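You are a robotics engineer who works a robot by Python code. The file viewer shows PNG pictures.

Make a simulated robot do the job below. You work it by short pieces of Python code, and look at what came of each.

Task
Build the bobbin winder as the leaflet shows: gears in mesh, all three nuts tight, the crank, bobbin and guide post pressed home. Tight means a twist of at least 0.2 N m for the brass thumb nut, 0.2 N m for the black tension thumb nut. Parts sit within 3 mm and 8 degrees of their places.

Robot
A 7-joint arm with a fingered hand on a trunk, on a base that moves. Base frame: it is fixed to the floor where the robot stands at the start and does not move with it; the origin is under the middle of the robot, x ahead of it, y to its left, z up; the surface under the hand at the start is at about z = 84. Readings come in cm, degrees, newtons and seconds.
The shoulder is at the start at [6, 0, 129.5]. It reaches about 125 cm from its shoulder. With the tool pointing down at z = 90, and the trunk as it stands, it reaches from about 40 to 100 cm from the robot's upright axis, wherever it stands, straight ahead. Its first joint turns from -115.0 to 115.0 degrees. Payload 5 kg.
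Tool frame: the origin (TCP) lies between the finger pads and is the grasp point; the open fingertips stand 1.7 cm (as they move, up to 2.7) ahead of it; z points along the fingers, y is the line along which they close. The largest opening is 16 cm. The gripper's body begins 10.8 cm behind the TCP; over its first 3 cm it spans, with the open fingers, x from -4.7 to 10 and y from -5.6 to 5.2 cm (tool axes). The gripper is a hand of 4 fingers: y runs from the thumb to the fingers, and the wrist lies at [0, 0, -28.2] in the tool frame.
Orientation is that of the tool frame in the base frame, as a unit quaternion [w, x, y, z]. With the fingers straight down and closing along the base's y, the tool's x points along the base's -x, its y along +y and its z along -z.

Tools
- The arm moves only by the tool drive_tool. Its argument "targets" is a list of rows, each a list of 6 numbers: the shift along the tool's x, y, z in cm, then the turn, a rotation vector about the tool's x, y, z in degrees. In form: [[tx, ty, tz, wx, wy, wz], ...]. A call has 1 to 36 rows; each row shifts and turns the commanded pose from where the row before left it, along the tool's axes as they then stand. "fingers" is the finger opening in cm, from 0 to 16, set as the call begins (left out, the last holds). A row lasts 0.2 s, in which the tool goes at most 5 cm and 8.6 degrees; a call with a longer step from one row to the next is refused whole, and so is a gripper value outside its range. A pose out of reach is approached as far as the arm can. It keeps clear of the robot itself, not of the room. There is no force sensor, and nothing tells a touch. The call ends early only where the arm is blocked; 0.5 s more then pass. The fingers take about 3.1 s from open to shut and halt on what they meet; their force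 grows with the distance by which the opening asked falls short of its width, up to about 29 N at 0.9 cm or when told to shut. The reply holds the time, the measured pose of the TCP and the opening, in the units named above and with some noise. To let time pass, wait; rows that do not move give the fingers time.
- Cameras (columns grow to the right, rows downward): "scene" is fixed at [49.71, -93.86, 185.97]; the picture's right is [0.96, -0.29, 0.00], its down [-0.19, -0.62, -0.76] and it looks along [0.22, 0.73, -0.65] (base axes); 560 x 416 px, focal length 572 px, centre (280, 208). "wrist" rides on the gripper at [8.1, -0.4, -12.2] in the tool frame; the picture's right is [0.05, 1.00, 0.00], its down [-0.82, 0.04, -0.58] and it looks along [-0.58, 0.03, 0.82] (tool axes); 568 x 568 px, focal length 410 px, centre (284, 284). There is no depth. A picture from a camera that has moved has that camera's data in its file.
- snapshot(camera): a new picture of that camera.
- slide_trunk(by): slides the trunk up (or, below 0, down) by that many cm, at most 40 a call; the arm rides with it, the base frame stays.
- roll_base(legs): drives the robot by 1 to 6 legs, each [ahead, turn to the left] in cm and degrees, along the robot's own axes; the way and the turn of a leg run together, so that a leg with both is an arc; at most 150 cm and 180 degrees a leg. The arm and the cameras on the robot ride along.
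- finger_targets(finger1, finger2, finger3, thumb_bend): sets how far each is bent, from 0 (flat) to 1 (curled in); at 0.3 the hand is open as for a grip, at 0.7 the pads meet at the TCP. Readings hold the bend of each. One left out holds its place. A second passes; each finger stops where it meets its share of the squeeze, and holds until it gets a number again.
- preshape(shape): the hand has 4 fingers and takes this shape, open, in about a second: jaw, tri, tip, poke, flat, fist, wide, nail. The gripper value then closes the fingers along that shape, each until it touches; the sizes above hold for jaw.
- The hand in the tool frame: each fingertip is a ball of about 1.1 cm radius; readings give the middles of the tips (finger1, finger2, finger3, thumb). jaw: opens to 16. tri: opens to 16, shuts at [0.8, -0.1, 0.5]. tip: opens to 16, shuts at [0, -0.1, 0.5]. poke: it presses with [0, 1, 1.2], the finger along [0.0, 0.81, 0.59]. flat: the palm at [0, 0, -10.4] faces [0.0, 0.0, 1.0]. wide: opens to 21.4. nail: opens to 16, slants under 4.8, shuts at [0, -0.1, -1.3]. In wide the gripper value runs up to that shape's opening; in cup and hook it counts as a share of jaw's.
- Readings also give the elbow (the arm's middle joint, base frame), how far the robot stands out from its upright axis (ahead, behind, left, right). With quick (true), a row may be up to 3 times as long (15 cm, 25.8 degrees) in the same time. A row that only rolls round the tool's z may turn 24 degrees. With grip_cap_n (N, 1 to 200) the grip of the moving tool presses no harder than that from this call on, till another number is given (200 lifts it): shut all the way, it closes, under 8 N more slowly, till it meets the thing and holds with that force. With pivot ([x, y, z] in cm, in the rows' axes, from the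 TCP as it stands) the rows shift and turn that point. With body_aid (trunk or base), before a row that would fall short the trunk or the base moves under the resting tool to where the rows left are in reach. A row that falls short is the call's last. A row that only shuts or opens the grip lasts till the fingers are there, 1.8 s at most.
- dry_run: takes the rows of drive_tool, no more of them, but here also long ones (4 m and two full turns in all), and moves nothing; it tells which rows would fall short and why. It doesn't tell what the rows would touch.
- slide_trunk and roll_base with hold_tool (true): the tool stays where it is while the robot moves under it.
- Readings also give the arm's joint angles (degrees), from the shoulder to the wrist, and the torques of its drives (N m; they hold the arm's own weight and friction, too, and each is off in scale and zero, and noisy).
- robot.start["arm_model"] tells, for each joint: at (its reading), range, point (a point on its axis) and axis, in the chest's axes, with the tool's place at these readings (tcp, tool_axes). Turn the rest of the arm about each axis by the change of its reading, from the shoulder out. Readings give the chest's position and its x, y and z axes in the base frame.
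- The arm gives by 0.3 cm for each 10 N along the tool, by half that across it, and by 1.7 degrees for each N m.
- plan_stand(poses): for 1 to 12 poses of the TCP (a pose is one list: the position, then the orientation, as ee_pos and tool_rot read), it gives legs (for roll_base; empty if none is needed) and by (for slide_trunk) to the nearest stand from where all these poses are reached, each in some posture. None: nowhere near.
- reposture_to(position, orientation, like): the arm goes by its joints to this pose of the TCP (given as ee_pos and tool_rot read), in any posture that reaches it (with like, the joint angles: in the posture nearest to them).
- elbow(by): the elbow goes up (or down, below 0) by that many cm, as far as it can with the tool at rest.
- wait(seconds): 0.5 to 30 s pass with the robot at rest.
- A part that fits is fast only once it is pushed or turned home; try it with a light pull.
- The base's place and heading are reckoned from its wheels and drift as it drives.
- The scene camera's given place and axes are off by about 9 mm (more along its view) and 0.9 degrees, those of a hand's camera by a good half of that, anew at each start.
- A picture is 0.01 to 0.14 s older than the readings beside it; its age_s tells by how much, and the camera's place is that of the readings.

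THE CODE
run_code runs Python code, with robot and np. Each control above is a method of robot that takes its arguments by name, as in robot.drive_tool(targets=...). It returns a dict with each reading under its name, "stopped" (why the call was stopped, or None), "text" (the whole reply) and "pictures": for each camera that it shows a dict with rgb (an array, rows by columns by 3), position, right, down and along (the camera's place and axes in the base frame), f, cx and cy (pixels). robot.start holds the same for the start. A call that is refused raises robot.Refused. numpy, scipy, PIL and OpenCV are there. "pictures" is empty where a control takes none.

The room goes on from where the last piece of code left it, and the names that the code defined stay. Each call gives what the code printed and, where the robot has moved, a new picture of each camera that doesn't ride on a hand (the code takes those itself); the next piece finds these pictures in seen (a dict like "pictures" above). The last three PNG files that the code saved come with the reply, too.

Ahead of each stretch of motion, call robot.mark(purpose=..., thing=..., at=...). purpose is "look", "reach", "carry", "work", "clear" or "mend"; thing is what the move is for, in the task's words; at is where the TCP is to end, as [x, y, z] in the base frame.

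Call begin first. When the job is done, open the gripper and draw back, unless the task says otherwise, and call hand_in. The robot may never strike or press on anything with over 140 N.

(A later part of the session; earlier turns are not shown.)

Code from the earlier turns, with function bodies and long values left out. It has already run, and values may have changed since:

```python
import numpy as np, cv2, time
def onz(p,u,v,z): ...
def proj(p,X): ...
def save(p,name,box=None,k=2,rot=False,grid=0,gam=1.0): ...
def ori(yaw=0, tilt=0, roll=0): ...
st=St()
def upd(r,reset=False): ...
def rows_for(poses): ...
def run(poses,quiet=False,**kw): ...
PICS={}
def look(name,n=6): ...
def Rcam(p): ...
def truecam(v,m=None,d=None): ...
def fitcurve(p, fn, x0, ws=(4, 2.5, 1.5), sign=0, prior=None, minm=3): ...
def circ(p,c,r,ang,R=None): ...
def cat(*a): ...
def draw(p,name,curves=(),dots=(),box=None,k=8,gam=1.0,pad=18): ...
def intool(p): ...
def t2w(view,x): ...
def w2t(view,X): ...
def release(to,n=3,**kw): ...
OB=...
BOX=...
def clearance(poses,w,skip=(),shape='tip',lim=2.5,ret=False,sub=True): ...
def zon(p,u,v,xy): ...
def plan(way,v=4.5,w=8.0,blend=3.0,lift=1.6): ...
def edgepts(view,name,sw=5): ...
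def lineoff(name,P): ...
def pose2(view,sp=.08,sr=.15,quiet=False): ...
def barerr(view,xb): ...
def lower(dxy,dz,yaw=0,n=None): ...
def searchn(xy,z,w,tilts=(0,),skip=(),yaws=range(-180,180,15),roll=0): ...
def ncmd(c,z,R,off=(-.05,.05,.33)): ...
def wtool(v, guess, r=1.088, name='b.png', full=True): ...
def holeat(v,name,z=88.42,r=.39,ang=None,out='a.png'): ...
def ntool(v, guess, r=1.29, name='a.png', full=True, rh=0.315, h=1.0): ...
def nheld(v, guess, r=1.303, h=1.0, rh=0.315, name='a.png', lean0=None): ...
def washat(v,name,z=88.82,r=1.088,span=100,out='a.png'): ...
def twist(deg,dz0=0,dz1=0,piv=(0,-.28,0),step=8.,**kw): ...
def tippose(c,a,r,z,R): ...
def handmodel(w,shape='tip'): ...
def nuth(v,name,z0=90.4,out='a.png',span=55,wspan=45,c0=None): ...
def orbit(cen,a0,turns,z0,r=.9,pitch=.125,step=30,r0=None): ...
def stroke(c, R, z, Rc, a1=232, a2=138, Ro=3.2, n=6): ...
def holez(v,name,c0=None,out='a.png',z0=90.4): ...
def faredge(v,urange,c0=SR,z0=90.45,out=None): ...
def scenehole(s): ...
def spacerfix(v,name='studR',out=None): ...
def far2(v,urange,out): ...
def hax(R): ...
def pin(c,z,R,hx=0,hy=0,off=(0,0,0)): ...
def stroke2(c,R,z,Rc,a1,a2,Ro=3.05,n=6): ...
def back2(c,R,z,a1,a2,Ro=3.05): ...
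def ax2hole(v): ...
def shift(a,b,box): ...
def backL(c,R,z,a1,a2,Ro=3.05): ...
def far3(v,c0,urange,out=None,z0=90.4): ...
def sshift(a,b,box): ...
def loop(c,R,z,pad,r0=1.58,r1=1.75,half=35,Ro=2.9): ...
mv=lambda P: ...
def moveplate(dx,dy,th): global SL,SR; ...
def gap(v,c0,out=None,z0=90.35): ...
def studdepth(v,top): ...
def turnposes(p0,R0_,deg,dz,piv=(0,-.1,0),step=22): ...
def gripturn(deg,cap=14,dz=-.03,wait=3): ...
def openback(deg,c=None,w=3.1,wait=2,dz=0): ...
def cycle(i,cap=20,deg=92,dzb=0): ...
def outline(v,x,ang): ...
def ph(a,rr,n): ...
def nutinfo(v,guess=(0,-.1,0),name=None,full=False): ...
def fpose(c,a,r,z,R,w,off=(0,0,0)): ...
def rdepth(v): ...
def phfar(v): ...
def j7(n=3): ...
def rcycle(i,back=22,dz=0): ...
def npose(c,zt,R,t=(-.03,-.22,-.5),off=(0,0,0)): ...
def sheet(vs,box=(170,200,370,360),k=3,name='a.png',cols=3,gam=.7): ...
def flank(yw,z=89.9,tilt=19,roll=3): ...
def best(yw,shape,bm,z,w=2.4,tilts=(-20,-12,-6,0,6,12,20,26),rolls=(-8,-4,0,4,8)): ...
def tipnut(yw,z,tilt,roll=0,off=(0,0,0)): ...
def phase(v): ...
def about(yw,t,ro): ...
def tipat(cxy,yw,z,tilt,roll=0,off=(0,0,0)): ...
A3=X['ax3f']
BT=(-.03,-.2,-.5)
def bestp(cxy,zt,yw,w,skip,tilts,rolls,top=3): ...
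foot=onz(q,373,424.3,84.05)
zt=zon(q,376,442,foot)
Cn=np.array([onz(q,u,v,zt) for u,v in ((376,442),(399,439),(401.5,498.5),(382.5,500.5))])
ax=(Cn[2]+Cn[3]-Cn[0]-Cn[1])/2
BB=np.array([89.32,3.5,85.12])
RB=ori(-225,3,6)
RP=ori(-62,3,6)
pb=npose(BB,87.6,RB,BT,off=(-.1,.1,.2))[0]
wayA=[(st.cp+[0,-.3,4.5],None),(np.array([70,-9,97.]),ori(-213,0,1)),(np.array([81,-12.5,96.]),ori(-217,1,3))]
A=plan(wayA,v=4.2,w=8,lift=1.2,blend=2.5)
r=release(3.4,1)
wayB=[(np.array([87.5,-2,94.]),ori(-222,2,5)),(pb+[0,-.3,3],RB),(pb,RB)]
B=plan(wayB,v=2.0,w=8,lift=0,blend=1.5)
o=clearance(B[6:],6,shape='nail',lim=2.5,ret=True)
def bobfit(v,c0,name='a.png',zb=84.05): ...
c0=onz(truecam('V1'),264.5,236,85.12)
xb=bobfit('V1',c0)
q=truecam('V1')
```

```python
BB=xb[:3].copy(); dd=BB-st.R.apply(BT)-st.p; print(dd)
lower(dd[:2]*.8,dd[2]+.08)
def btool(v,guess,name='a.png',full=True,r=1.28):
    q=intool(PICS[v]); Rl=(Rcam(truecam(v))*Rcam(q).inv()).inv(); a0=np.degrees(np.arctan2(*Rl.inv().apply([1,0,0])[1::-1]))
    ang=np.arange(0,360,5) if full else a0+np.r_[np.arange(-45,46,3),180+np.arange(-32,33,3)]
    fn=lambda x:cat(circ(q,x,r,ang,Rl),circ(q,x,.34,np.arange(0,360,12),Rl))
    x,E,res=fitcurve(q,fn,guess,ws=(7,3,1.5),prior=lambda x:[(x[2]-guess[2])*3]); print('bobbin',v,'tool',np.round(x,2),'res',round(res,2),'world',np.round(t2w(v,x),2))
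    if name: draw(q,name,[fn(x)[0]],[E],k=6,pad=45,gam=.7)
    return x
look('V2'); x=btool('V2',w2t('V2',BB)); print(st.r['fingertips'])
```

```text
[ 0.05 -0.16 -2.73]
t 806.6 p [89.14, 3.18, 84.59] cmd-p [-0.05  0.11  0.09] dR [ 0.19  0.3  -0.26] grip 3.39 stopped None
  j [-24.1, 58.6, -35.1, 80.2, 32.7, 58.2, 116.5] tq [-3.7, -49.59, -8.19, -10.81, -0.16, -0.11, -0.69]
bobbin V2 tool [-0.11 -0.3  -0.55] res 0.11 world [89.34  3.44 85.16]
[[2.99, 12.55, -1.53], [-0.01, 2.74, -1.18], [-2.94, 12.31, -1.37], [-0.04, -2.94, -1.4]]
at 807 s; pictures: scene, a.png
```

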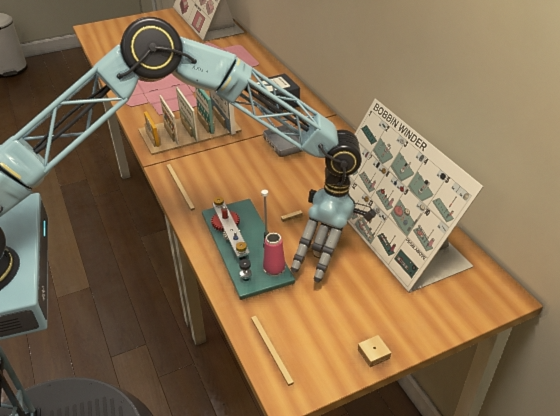

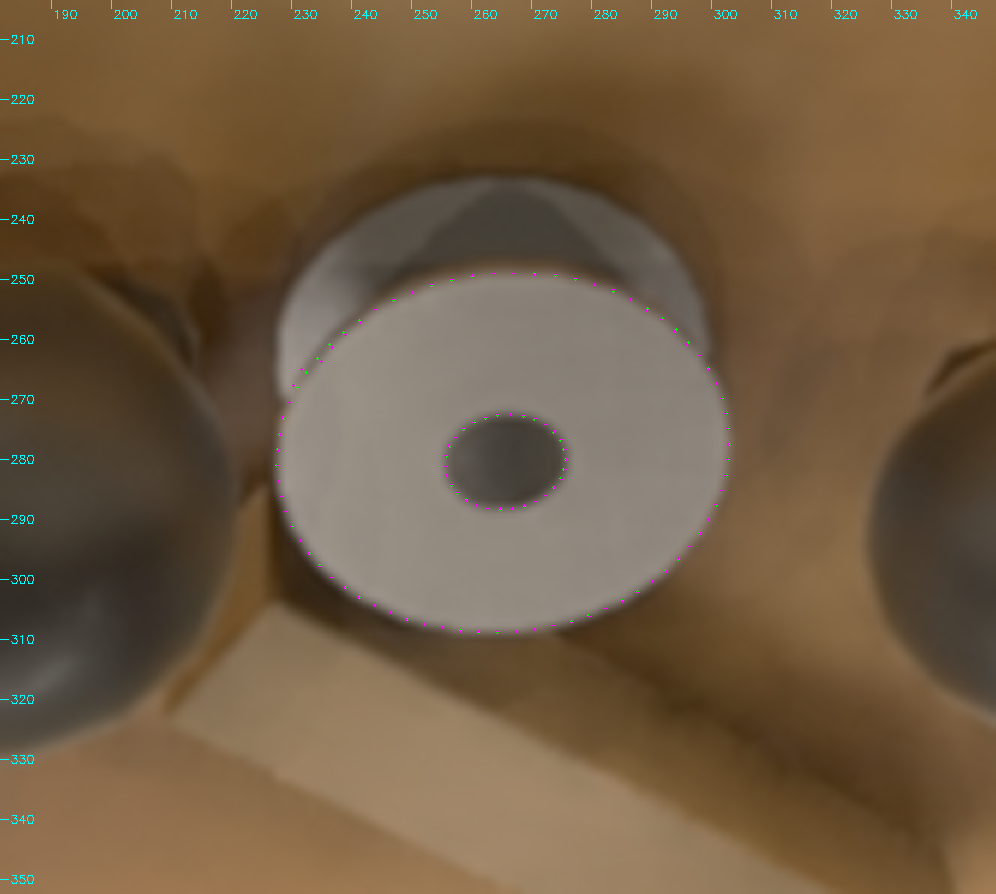

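```python
pc=st.cp+st.R.apply([-.06,-.08,0])
r=run([(pc,st.cR)]*4,fingers=0,grip_cap_n=6); print(r['fingertips'])
look('V3',4); x=btool('V3',(-.05,-.2,-.5),full=False,name='b.png')
```

```text
t 808.7 p [89.14, 3.31, 84.66] cmd-p [-0.04  0.08  0.01] dR [ 0.19  0.3  -0.26] grip 1.66 stopped None
  j [-24.2, 58.5, -35.1, 80.4, 32.7, 58.1, 116.5] tq [-3.62, -48.05, -9.23, -11.55, -0.17, 0.01, -0.55]
[[3.01, 10.3, 0.2], [0.03, 1.76, -1.14], [-3.11, 10.05, 0.23], [-0.03, -2.31, -1.42]]
bobbin V3 tool [ 0.03 -0.11 -0.55] res 0.09 world [89.26  3.53 85.09]
at 809 s; pictures: scene, b.png
```

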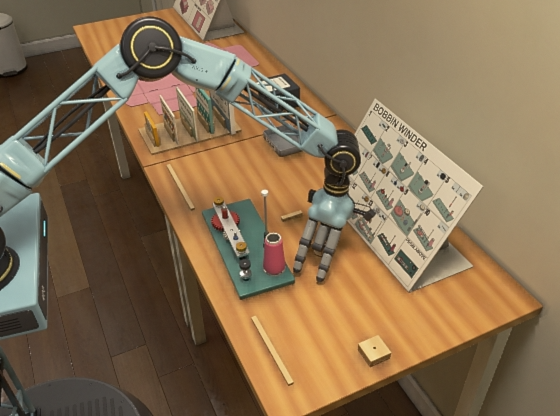

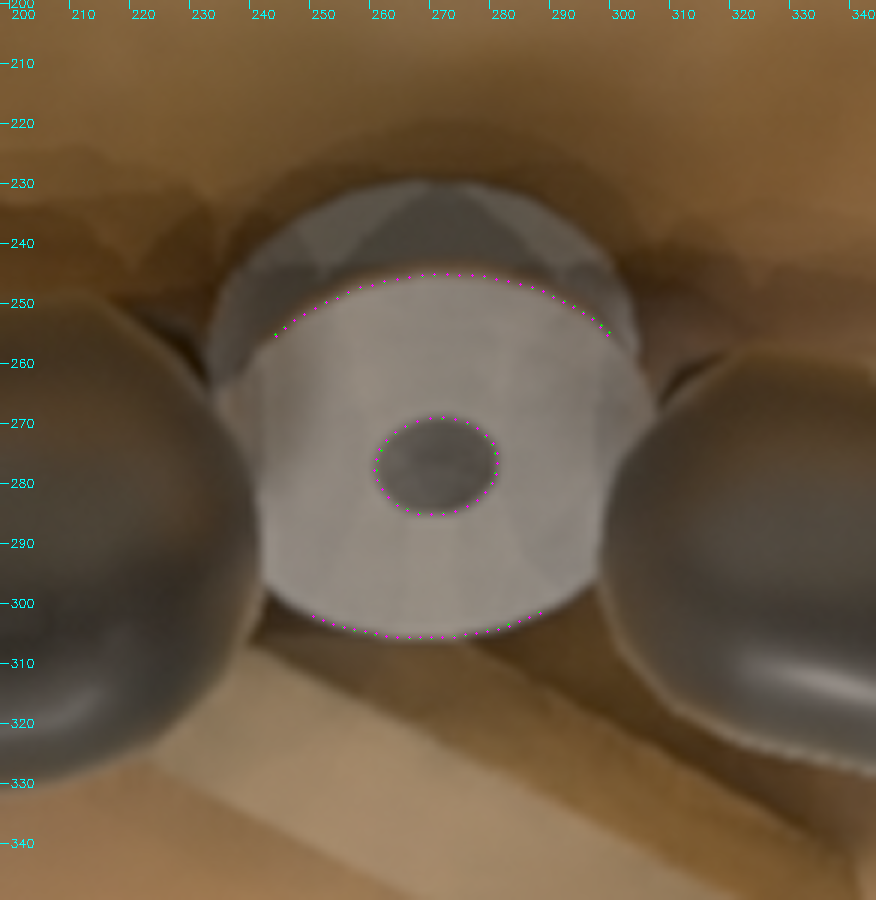

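```python
robot.mark(purpose='carry',thing='bobbin',at=[float(A3[0]),float(A3[1]),89.3])
p0=st.cp.copy(); r=run([(p0+[0,0,z],st.cR) for z in (.5,1.3,2.1,2.7)]); print(r['fingertips'])
look('V4',4); x=btool('V4',(0,-.15,-.5),full=False,name='b.png')
```

```text
t 809.8 p [89.31, 3.2, 87.4] cmd-p [-0.21  0.19 -0.03] dR [ 0.07 -0.01 -0.09] grip 1.62 stopped None
  j [-24.4, 56.8, -35.8, 79.8, 31.7, 60.5, 117.1] tq [-3.31, -46.95, -9.27, -12.45, -0.27, -0.02, -0.74]
[[3.03, 10.5, 0.03], [0.03, 1.76, -1.14], [-2.99, 9.96, 0.3], [-0.03, -2.31, -1.42]]
bobbin V4 tool [ 0.27 -0.12 -0.85] res 0.32 world [89.61  3.22 88.17]
at 810 s; pictures: scene, b.png
```

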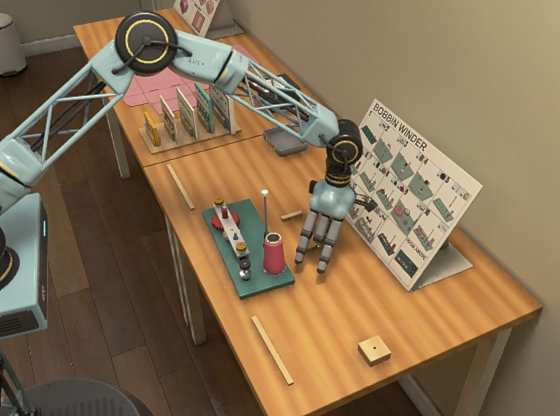

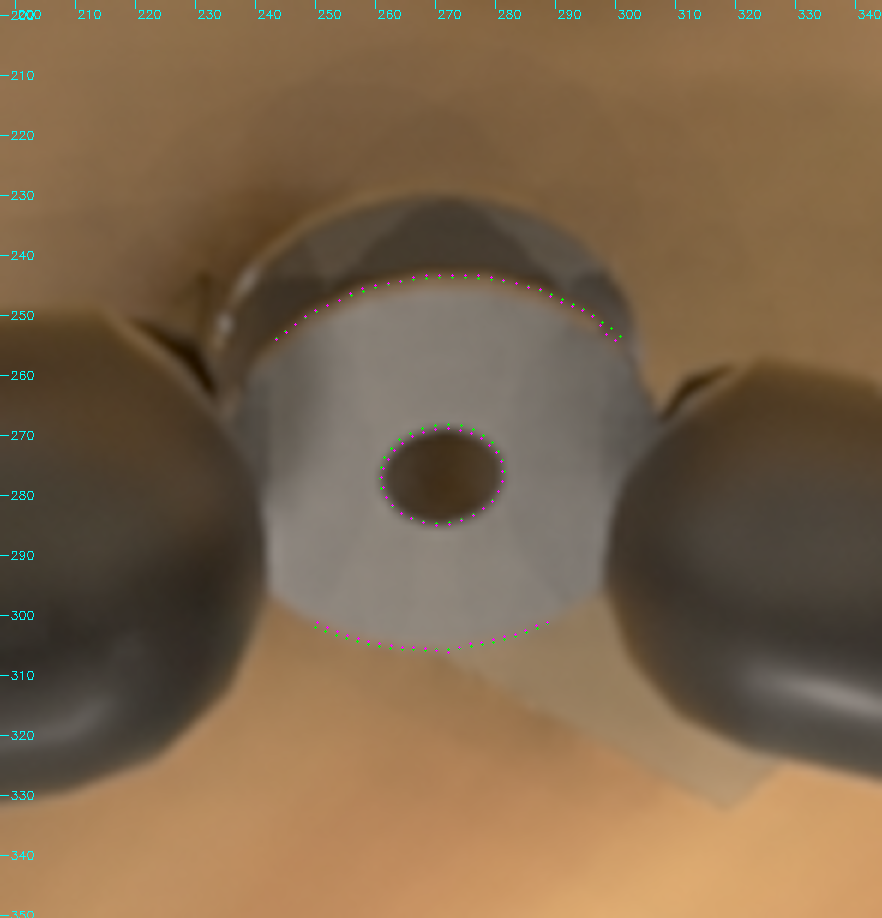

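```python
BH=np.array([.03,-.11,-.55]); OB.pop('bobbin',None)
pe=npose(A3,93.7,RP,BH,off=(-.12,.1,.15))[0]
way=[(st.cp+[0,.5,4],None),(np.array([88.5,12,95.5]),ori(-185,3,6)),(np.array([82,23,97.]),ori(-125,3,6)),(np.array([70,19.5,97.]),ori(-75,3,6)),(pe+[-.3,2.0,1.8],RP),(pe,RP)]
ps=plan(way,v=3.2,w=8.2,lift=0,blend=2.5); o=clearance(ps,2.0,shape='nail',lim=3,ret=True); print(o,len(ps)); print(robot.dry_run(targets=rows_for(ps))['text'])
assert o[0][0][0]>.9
run(ps); look('V5'); save(PICS['V5'],'a.png',k=2,grid=50); x=btool('V5',BH,full=False,name='b.png')
```

```text
[((1.16, 'idle', 23), 'knob'), ((1.61, 'idle', 0), 'cone1'), ((1.63, 'idle', 23), 'post'), ((1.7, 'idle', 1), 'cone2'), ((2.2, 'idle', 1), 'cone3'), ((2.64, 'idle', 0), 'cone0')] 24
every row is in reach
fingertips at the last pose, as now bent (base frame): [[75.3, 17.9, 94.0], [69.0, 11.1, 94.5], [77.6, 12.3, 94.1], [65.3, 9.2, 94.4]]
t 815.1 p [67.63, 10.39, 93.31] cmd-p [-0.23 -0.07  0.01] dR [-0.13 -0.25  0.43] grip 1.54 stopped None
  j [-10.8, 24.2, 0.6, 124.3, -3.1, 25.2, -13.7] tq [-3.77, -32.24, 1.45, -11.51, -0.14, -0.42, -0.42]
bobbin V5 tool [ 0.06 -0.15 -0.49] res 0.46 world [67.25 10.34 93.59]
at 815 s; pictures: scene, a.png, b.png
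```

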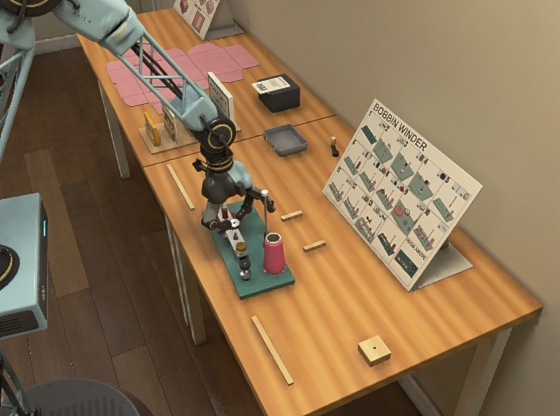

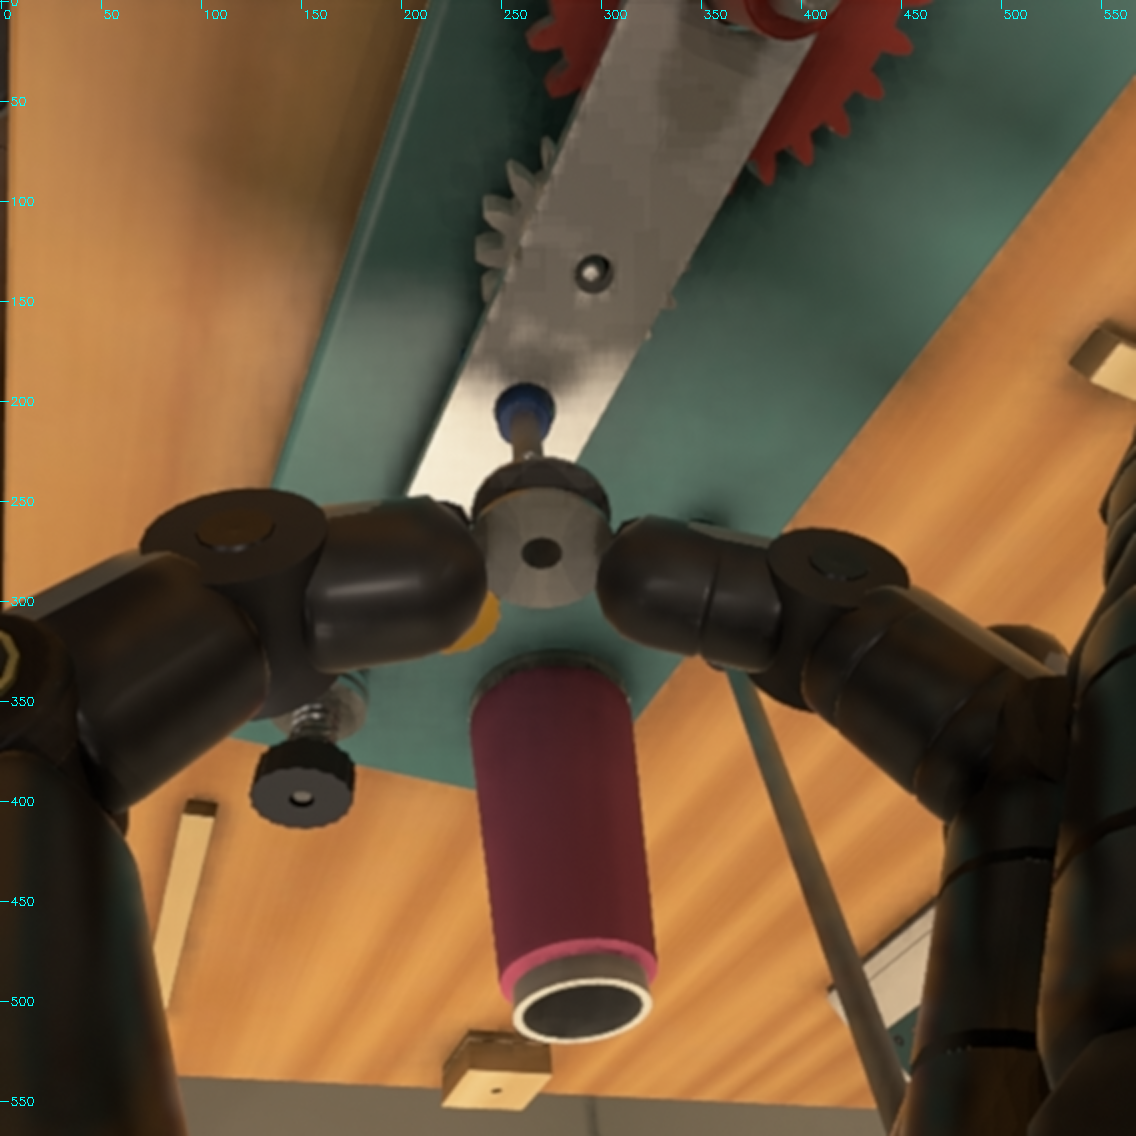

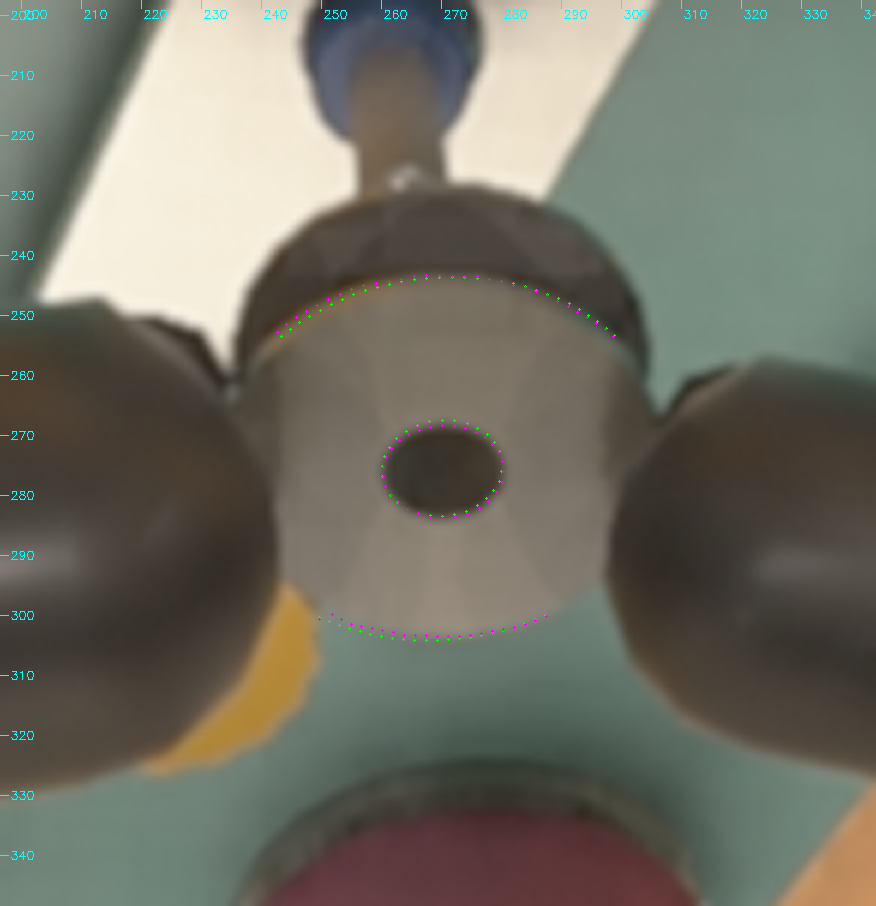

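```python
def hubfit(v,c0,name='a.png',top=True,span=110):
    q=truecam(v); a0=np.degrees(np.arctan2(*(q['position']-c0)[1::-1]))
    def fn(x):
        L=[circ(q,np.array([x[0],x[1],88.42]),x[2],a0+np.arange(-80,81,8))]
        if top: L.append(circ(q,np.array([x[0],x[1],x[3]]),x[2],a0+np.r_[np.arange(95,span+31,8),-np.arange(95,span+31,8)]))
        return cat(*L)
    x,E,res=fitcurve(q,fn,[*c0[:2],.62,88.75],ws=(5,3,1.5),prior=lambda x:[(x[3]-88.75)*5,(x[2]-.63)*(5 if top else 100)]); print('hub',v,np.round(x,3),round(res,2))
    if name: draw(q,name,[fn(x)[0]],[E],k=14,pad=22,gam=.7)
    return x
def bheld(v,zt=-.5,name='b.png'):
    # top centre at a given depth in the hand; foot centre 1 cm lower from the lower flange
    q=intool(PICS[v]); Rl=(Rcam(truecam(v))*Rcam(q).inv()).inv(); a0=np.degrees(np.arctan2(*Rl.inv().apply([1,0,0])[1::-1])); dn=Rl.apply([0,0,-1.])
    def fn(x):
        t=np.array([x[0],x[1],zt]); return cat(circ(q,t,.335,np.arange(0,360,12),Rl),circ(q,t,1.28,a0+180+np.arange(-32,33,4),Rl),circ(q,t+dn*.95+[x[2],x[3],0],1.28,a0+np.arange(-72,73,4),Rl))
    x,E,res=fitcurve(q,fn,[.05,-.13,0,0],ws=(4,2.5,1.5)); t=np.array([x[0],x[1],zt]); f=t+dn*1.+[x[2],x[3],0]
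    print('bobbin',v,np.round(x,3),round(res,2),'top',np.round(t2w(v,t),2),'foot',np.round(t2w(v,f),2))
    if name: draw(q,name,[fn(x)[0]],[E],k=8,pad=20,gam=.7)
    return t2w(v,t),t2w(v,f)
bheld('V3',-.55,None); tp_,ft=bheld('V5',-.5)
c0=onz(truecam('V5'),261.5,205,88.42); xh=hubfit('V5',c0); print(xh[:2]-ft[:2], A3)
q=truecam('V5'); print('spindle side check',proj(q,np.r_[xh[:2],90.2]),proj(q,np.r_[xh[:2],90.42]))
```

```text
bobbin V3 [ 0.04 -0.11  0.01 -0.01] 0.16 top [89.26  3.53 85.09] foot [89.27  3.53 84.09]
bobbin V5 [ 0.05 -0.14  0.04  0.03] 0.25 top [67.26 10.33 93.6 ] foot [67.27 10.38 92.6 ]
hub V5 [67.27 10.32  0.65 88.73] 0.21
[-0.   -0.06] [67.35 10.19 85.82]
spindle side check [264.19 225.4 ] [264.53 228.21]
at 815 s; pictures: b.png, a.png
```

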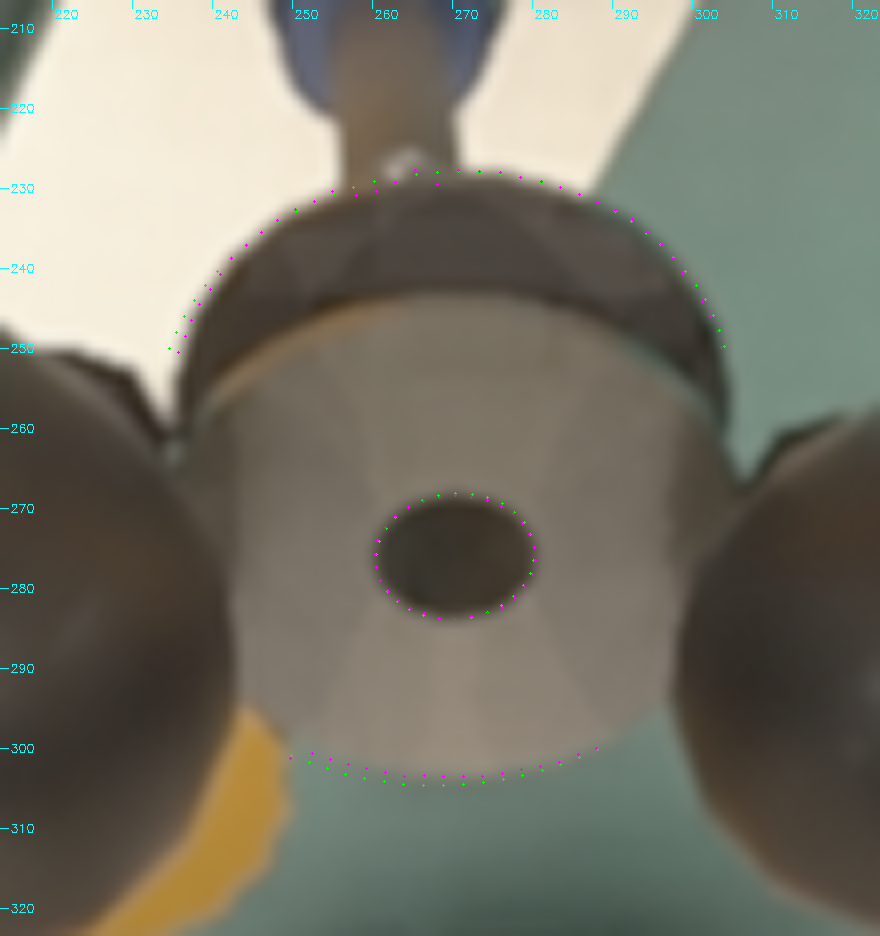

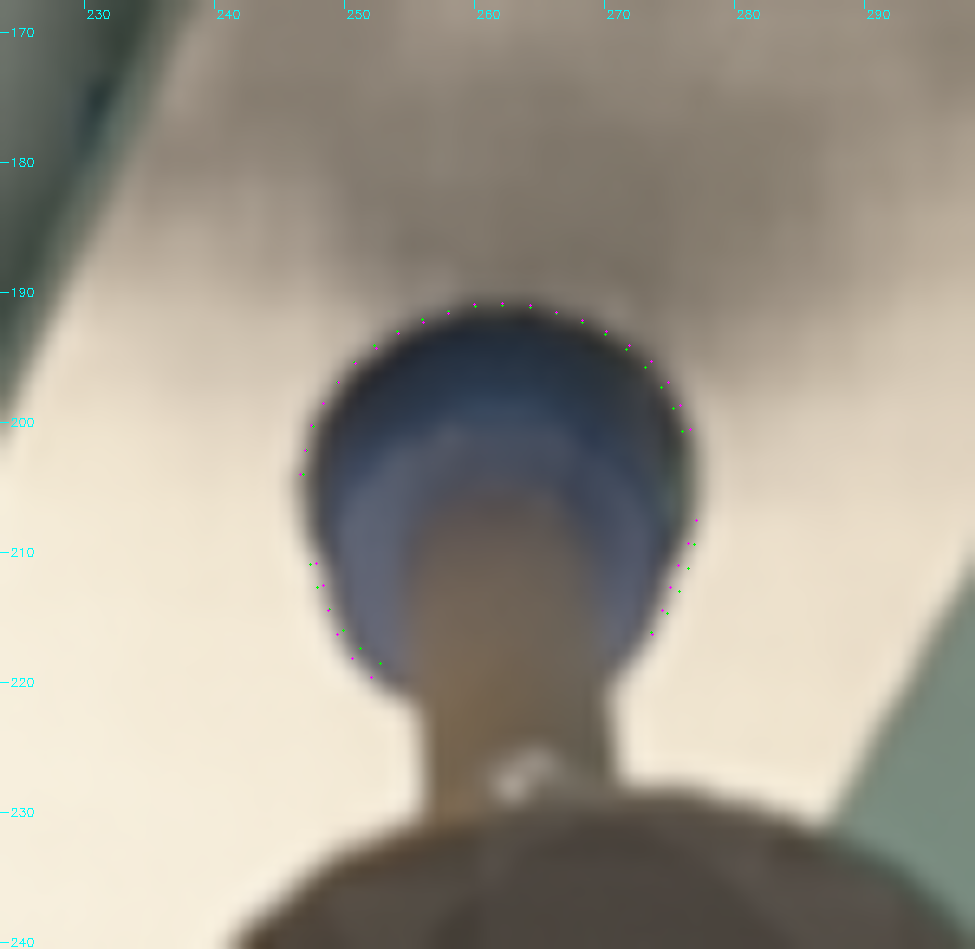

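```python
def hub2(v,name):
    q=truecam(v); c0=np.r_[A3[:2],88.42]; a0=np.degrees(np.arctan2(*(q['position']-c0)[1::-1]))
    uv=proj(q,np.r_[A3[:2],89.4]); u0,v0=int(uv[0]),int(uv[1])
    save(PICS[v],name,(u0-35,v0-45,u0+35,v0+45),11,grid=5,gam=.7)
hub2('U18','a.png'); hub2('U12','b.png'); hub2('U30','c.png')
```

```text
at 815 s; pictures: a.png, b.png, c.png
```

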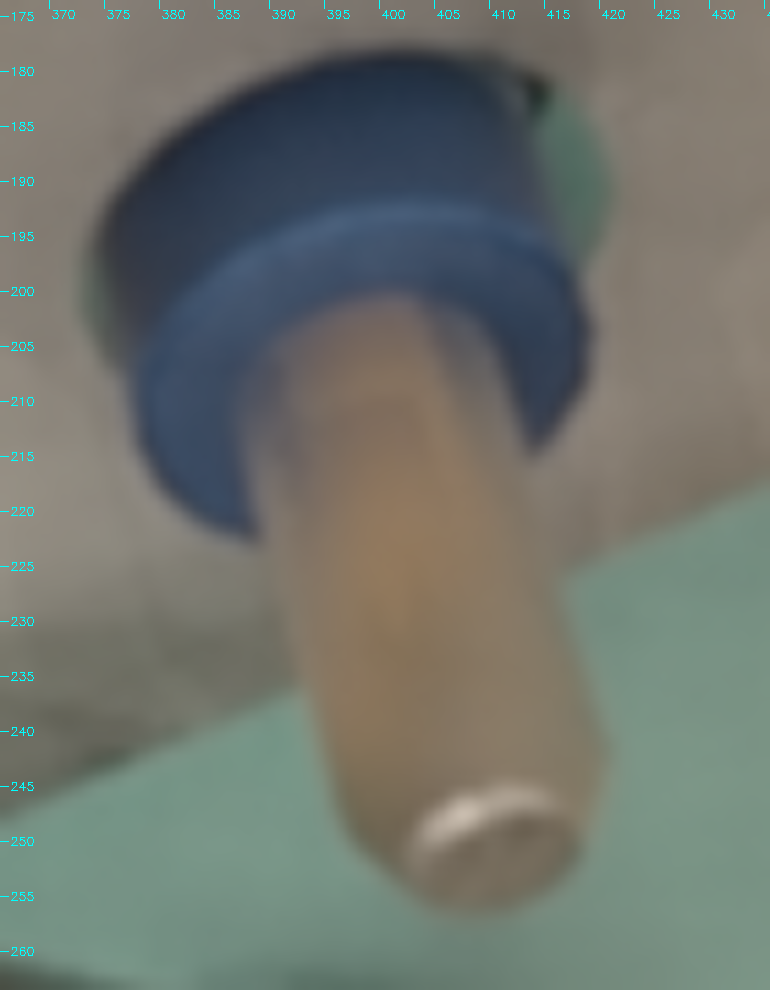

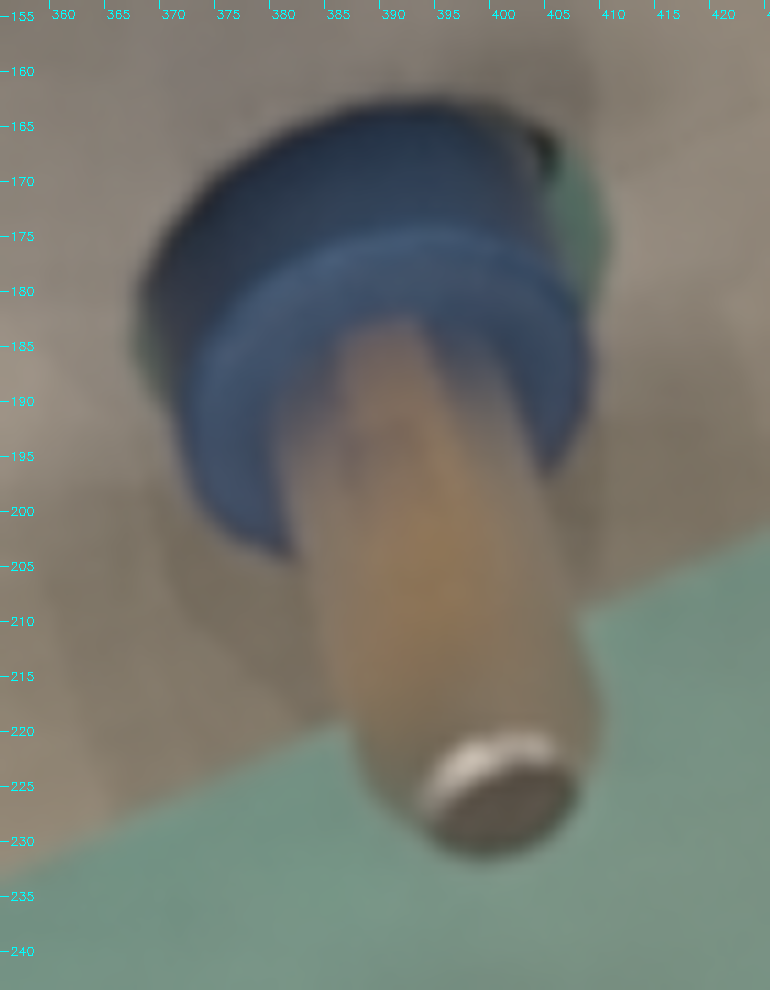

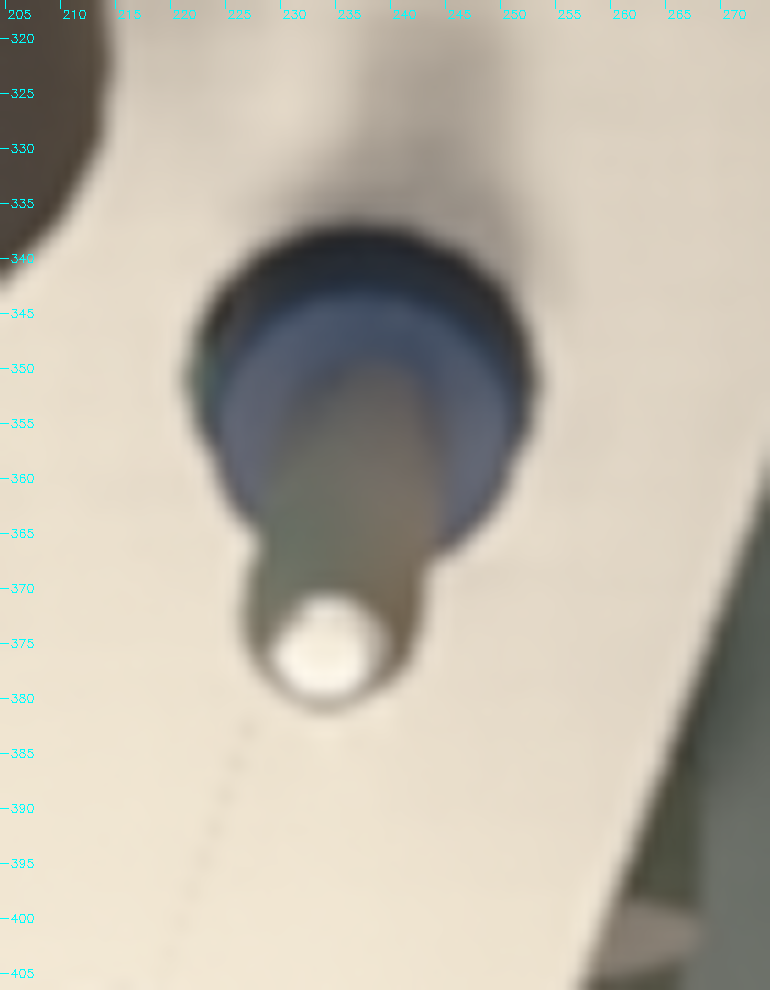

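```python
for v,h,t,s_ in (('U18',(397,195.3),(398.5,207.5),(410.3,251.5)),('U12',(389,179.7),(390.5,190),(401,227))):
    q=truecam(v); c_=onz(q,*h,88.42); print(v,np.round(c_,2),'hub top',round(zon(q,*t,c_),2),'tip',round(zon(q,*s_,c_),2))
e=xh[:2]-ft[:2]
lower(e*.7,-(ft[2]-90.8))
look('V6'); tp_,ft=bheld('V6',-.5); xh=hubfit('V6',np.r_[xh[:2],88.42],top=False); print(xh[:2]-ft[:2])
```

```text
U18 [67.39 10.24 88.42] hub top 88.9 tip 90.54
U12 [67.44 10.28 88.42] hub top 88.91 tip 90.56
t 816.1 p [67.57, 10.18, 91.54] cmd-p [-0.17  0.1  -0.02] dR [0.07 0.04 0.03] grip 1.54 stopped None
  j [-10.9, 25.8, 0.4, 124.9, -3.6, 22.8, -13.7] tq [-3.31, -31.99, 0.58, -10.61, -0.08, -0.57, -0.48]
bobbin V6 [ 0.04 -0.14  0.04  0.02] 0.25 top [67.28 10.37 91.95] foot [67.28 10.42 90.95]
hub V6 [67.44 10.46  0.67 88.75] 0.11
[0.15 0.05]
at 816 s; pictures: scene, b.png, a.png
```

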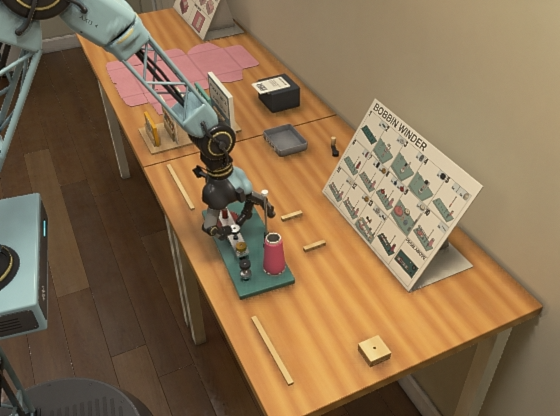

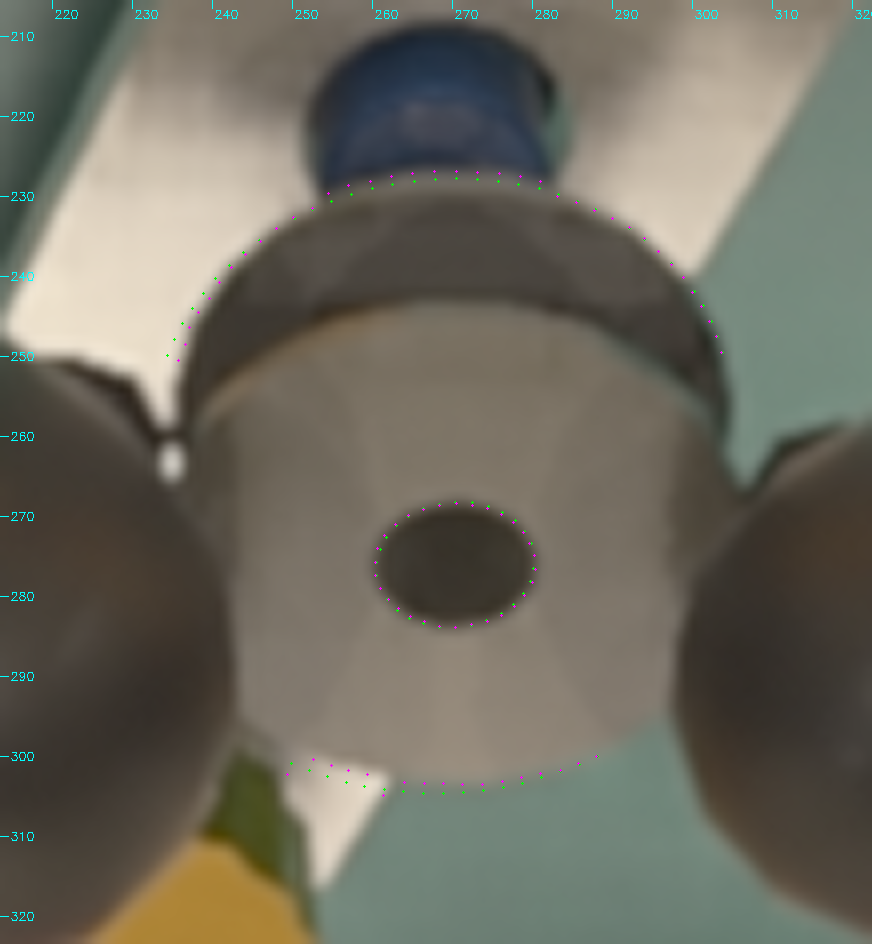

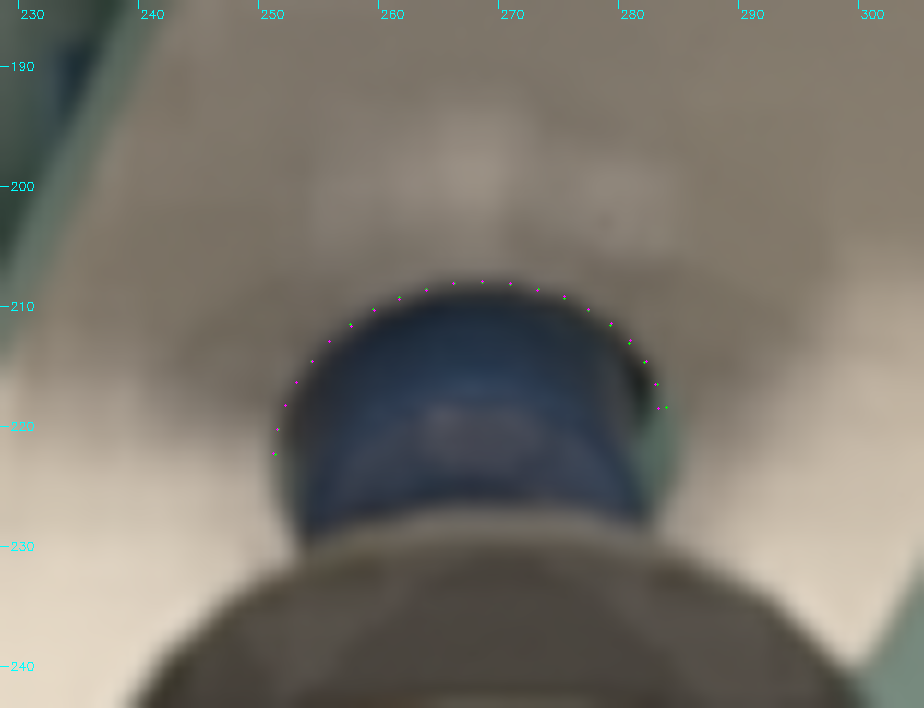

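```python
p0=st.cp.copy(); e=np.array([.11,.03,0])
r=run([(p0+e+[0,0,-.1],st.cR),(p0+e+[0,0,-.35],st.cR),(p0+e+[0,0,-.6],st.cR),(p0+e+[0,0,-.85],st.cR)])
look('V7'); tp_,ft=bheld('V7',-.5); print(r['fingertips'])
```

```text
t 817.2 p [67.69, 10.17, 90.53] cmd-p [-0.18  0.14  0.14] dR [ 0.17 -0.02  0.04] grip 1.54 stopped None
  j [-11.0, 26.8, 0.3, 124.8, -3.7, 21.8, -13.6] tq [-4.11, -33.77, 0.87, -10.38, -0.04, -0.56, -0.52]
bobbin V7 [ 0.05 -0.14  0.01  0.04] 0.38 top [67.35 10.27 90.99] foot [67.38 10.3  89.99]
[[3.03, 10.5, 0.03], [0.03, 1.76, -1.14], [-3.06, 9.39, 0.35], [-0.03, -2.23, -1.29]]
at 817 s; pictures: scene, b.png
```

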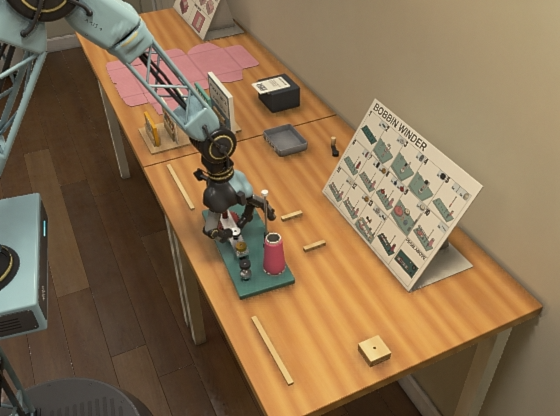

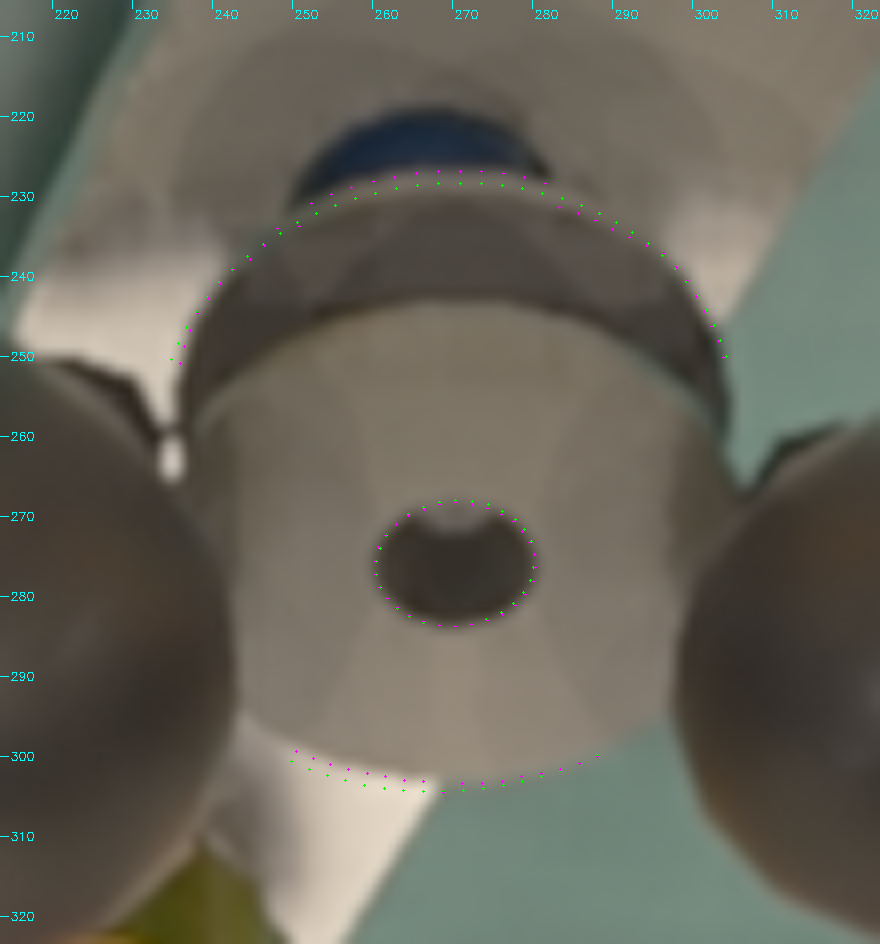

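```python
robot.mark(purpose='work',thing='bobbin (press home)',at=[float(st.p[0]),float(st.p[1]),89.4])
lower((0,0),-1.05,n=3)
look('V8'); tp_,ft=bheld('V8',-.55); print(st.r['fingertips'])
```

```text
t 818.3 p [67.58, 10.23, 89.59] cmd-p [-0.07  0.08  0.03] dR [ 0.17 -0.02  0.04] grip 1.55 stopped None
  j [-11.0, 27.8, 0.2, 125.0, -3.8, 20.7, -13.5] tq [-3.65, -31.9, 0.96, -9.78, -0.07, -0.49, -0.63]
bobbin V8 [ 0.09 -0.1  -0.05  0.03] 0.32 top [67.21 10.16 90.14] foot [67.25 10.13 89.15]
[[3.03, 10.5, 0.03], [0.03, 1.76, -1.14], [-3.06, 9.39, 0.35], [0.0, -2.15, -1.43]]
at 818 s; pictures: scene, b.png
```

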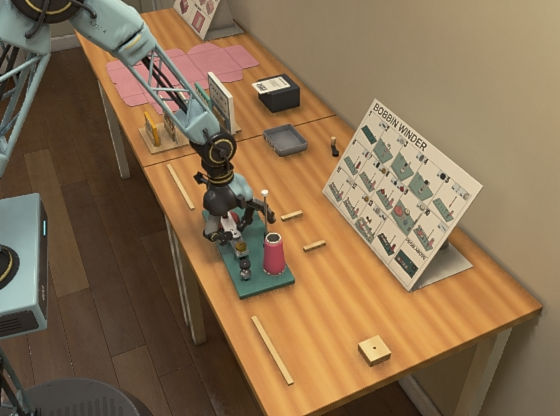

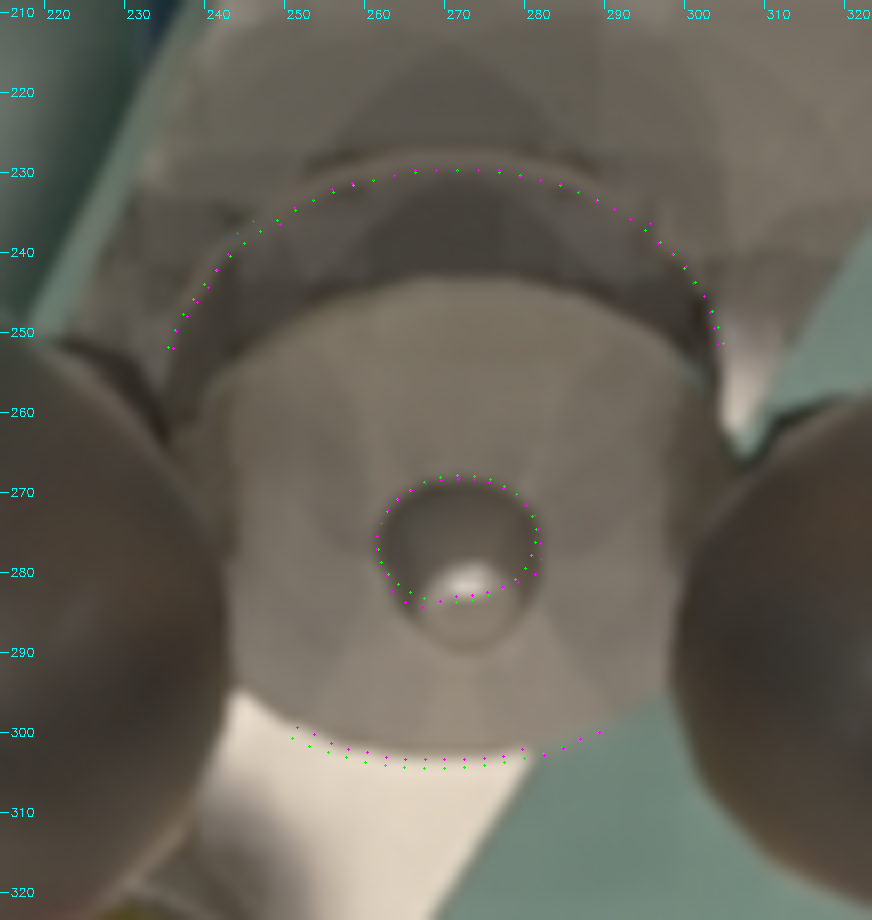

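```python
p0=st.cp.copy()
r=run([(p0+[0,0,-z],st.cR) for z in (.1,.25,.45,.65,.85,1.05,1.05)],fingers=0,grip_cap_n=20)
look('V9'); tp_,ft=bheld('V9',-.7); print(st.r['fingertips'])
```

```text
t 819.9 p [67.62, 10.14, 89.38] cmd-p [-0.11  0.17 -0.81] dR [0.09 0.3  0.03] grip 1.84 stopped None
  j [-11.2, 28.2, 0.1, 124.8, -3.8, 20.4, -13.3] tq [-4.12, -18.72, 1.66, -6.06, -0.04, -0.69, -0.5]
bobbin V9 [ 0.08 -0.08 -0.05 -0.  ] 0.32 top [67.37 10.27 90.12] foot [67.39 10.23 89.12]
[[2.98, 10.63, -0.03], [-0.09, 1.84, -1.19], [-3.07, 9.53, 0.33], [0.06, -2.33, -1.52]]
at 820 s; pictures: scene, b.png
```

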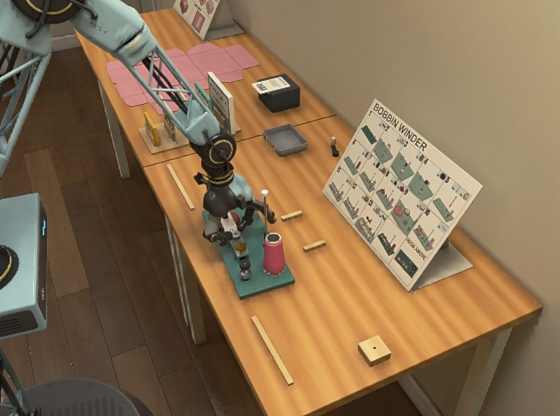

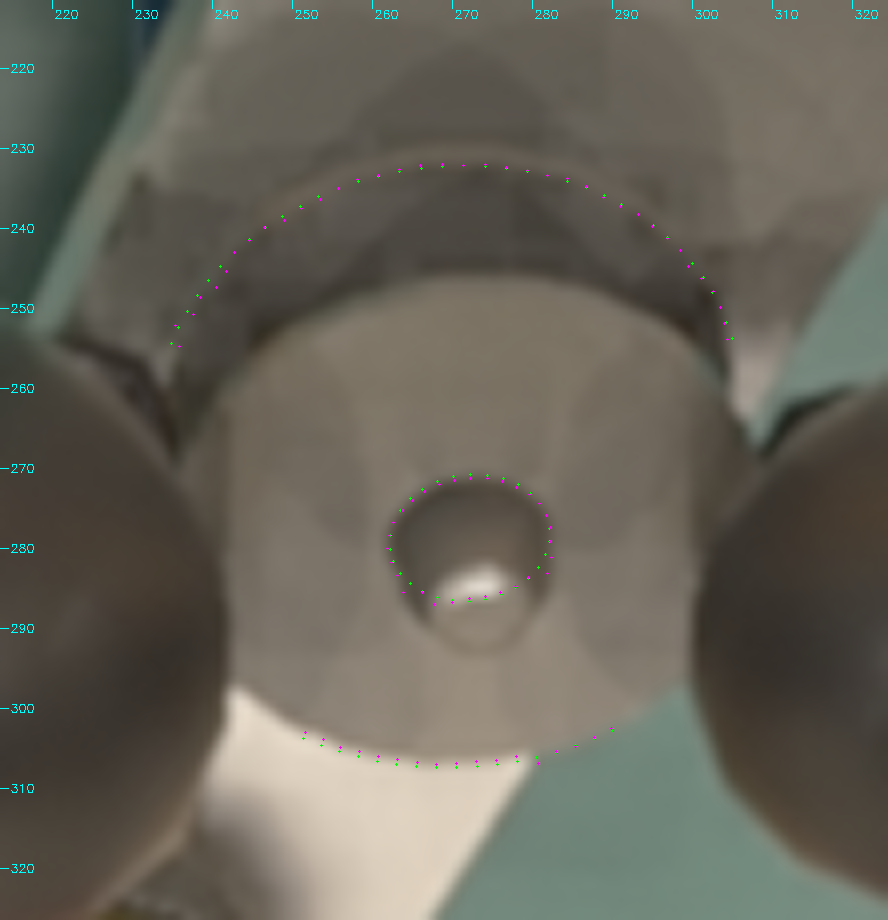

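```python
def prot(v,hole,tip,z=90.0):
    q=truecam(v); c_=onz(q,*hole,z); return round(zon(q,*tip,c_)-z,3)
print(prot('V8',(271.7,276),(273.2,285.3)),prot('V9',(272.1,279),(273.6,288.9)))
p0=st.cp.copy()
r=run([(p0+[0,0,z],st.cR) for z in (.4,.85,1.15,1.35)])
look('V10'); tp_,ft=bheld('V10',-.45); print(st.r['fingertips'])
```

```text
0.51 0.529
t 821.0 p [67.61, 10.25, 89.78] cmd-p [-0.1   0.06  0.14] dR [ 0.17 -0.02  0.13] grip 1.36 stopped None
  j [-11.2, 27.6, 0.2, 124.9, -3.8, 21.0, -13.3] tq [-4.83, -33.95, 2.61, -11.63, -0.03, -1.05, -0.4]
bobbin V10 [ 0.05 -0.19 -0.06  0.02] 0.28 top [67.25 10.23 90.12] foot [67.3  10.18 89.12]
[[2.98, 10.63, -0.03], [-0.04, 1.68, -1.04], [-3.07, 9.53, 0.33], [0.02, -2.29, -1.41]]
at 821 s; pictures: scene, b.png
```

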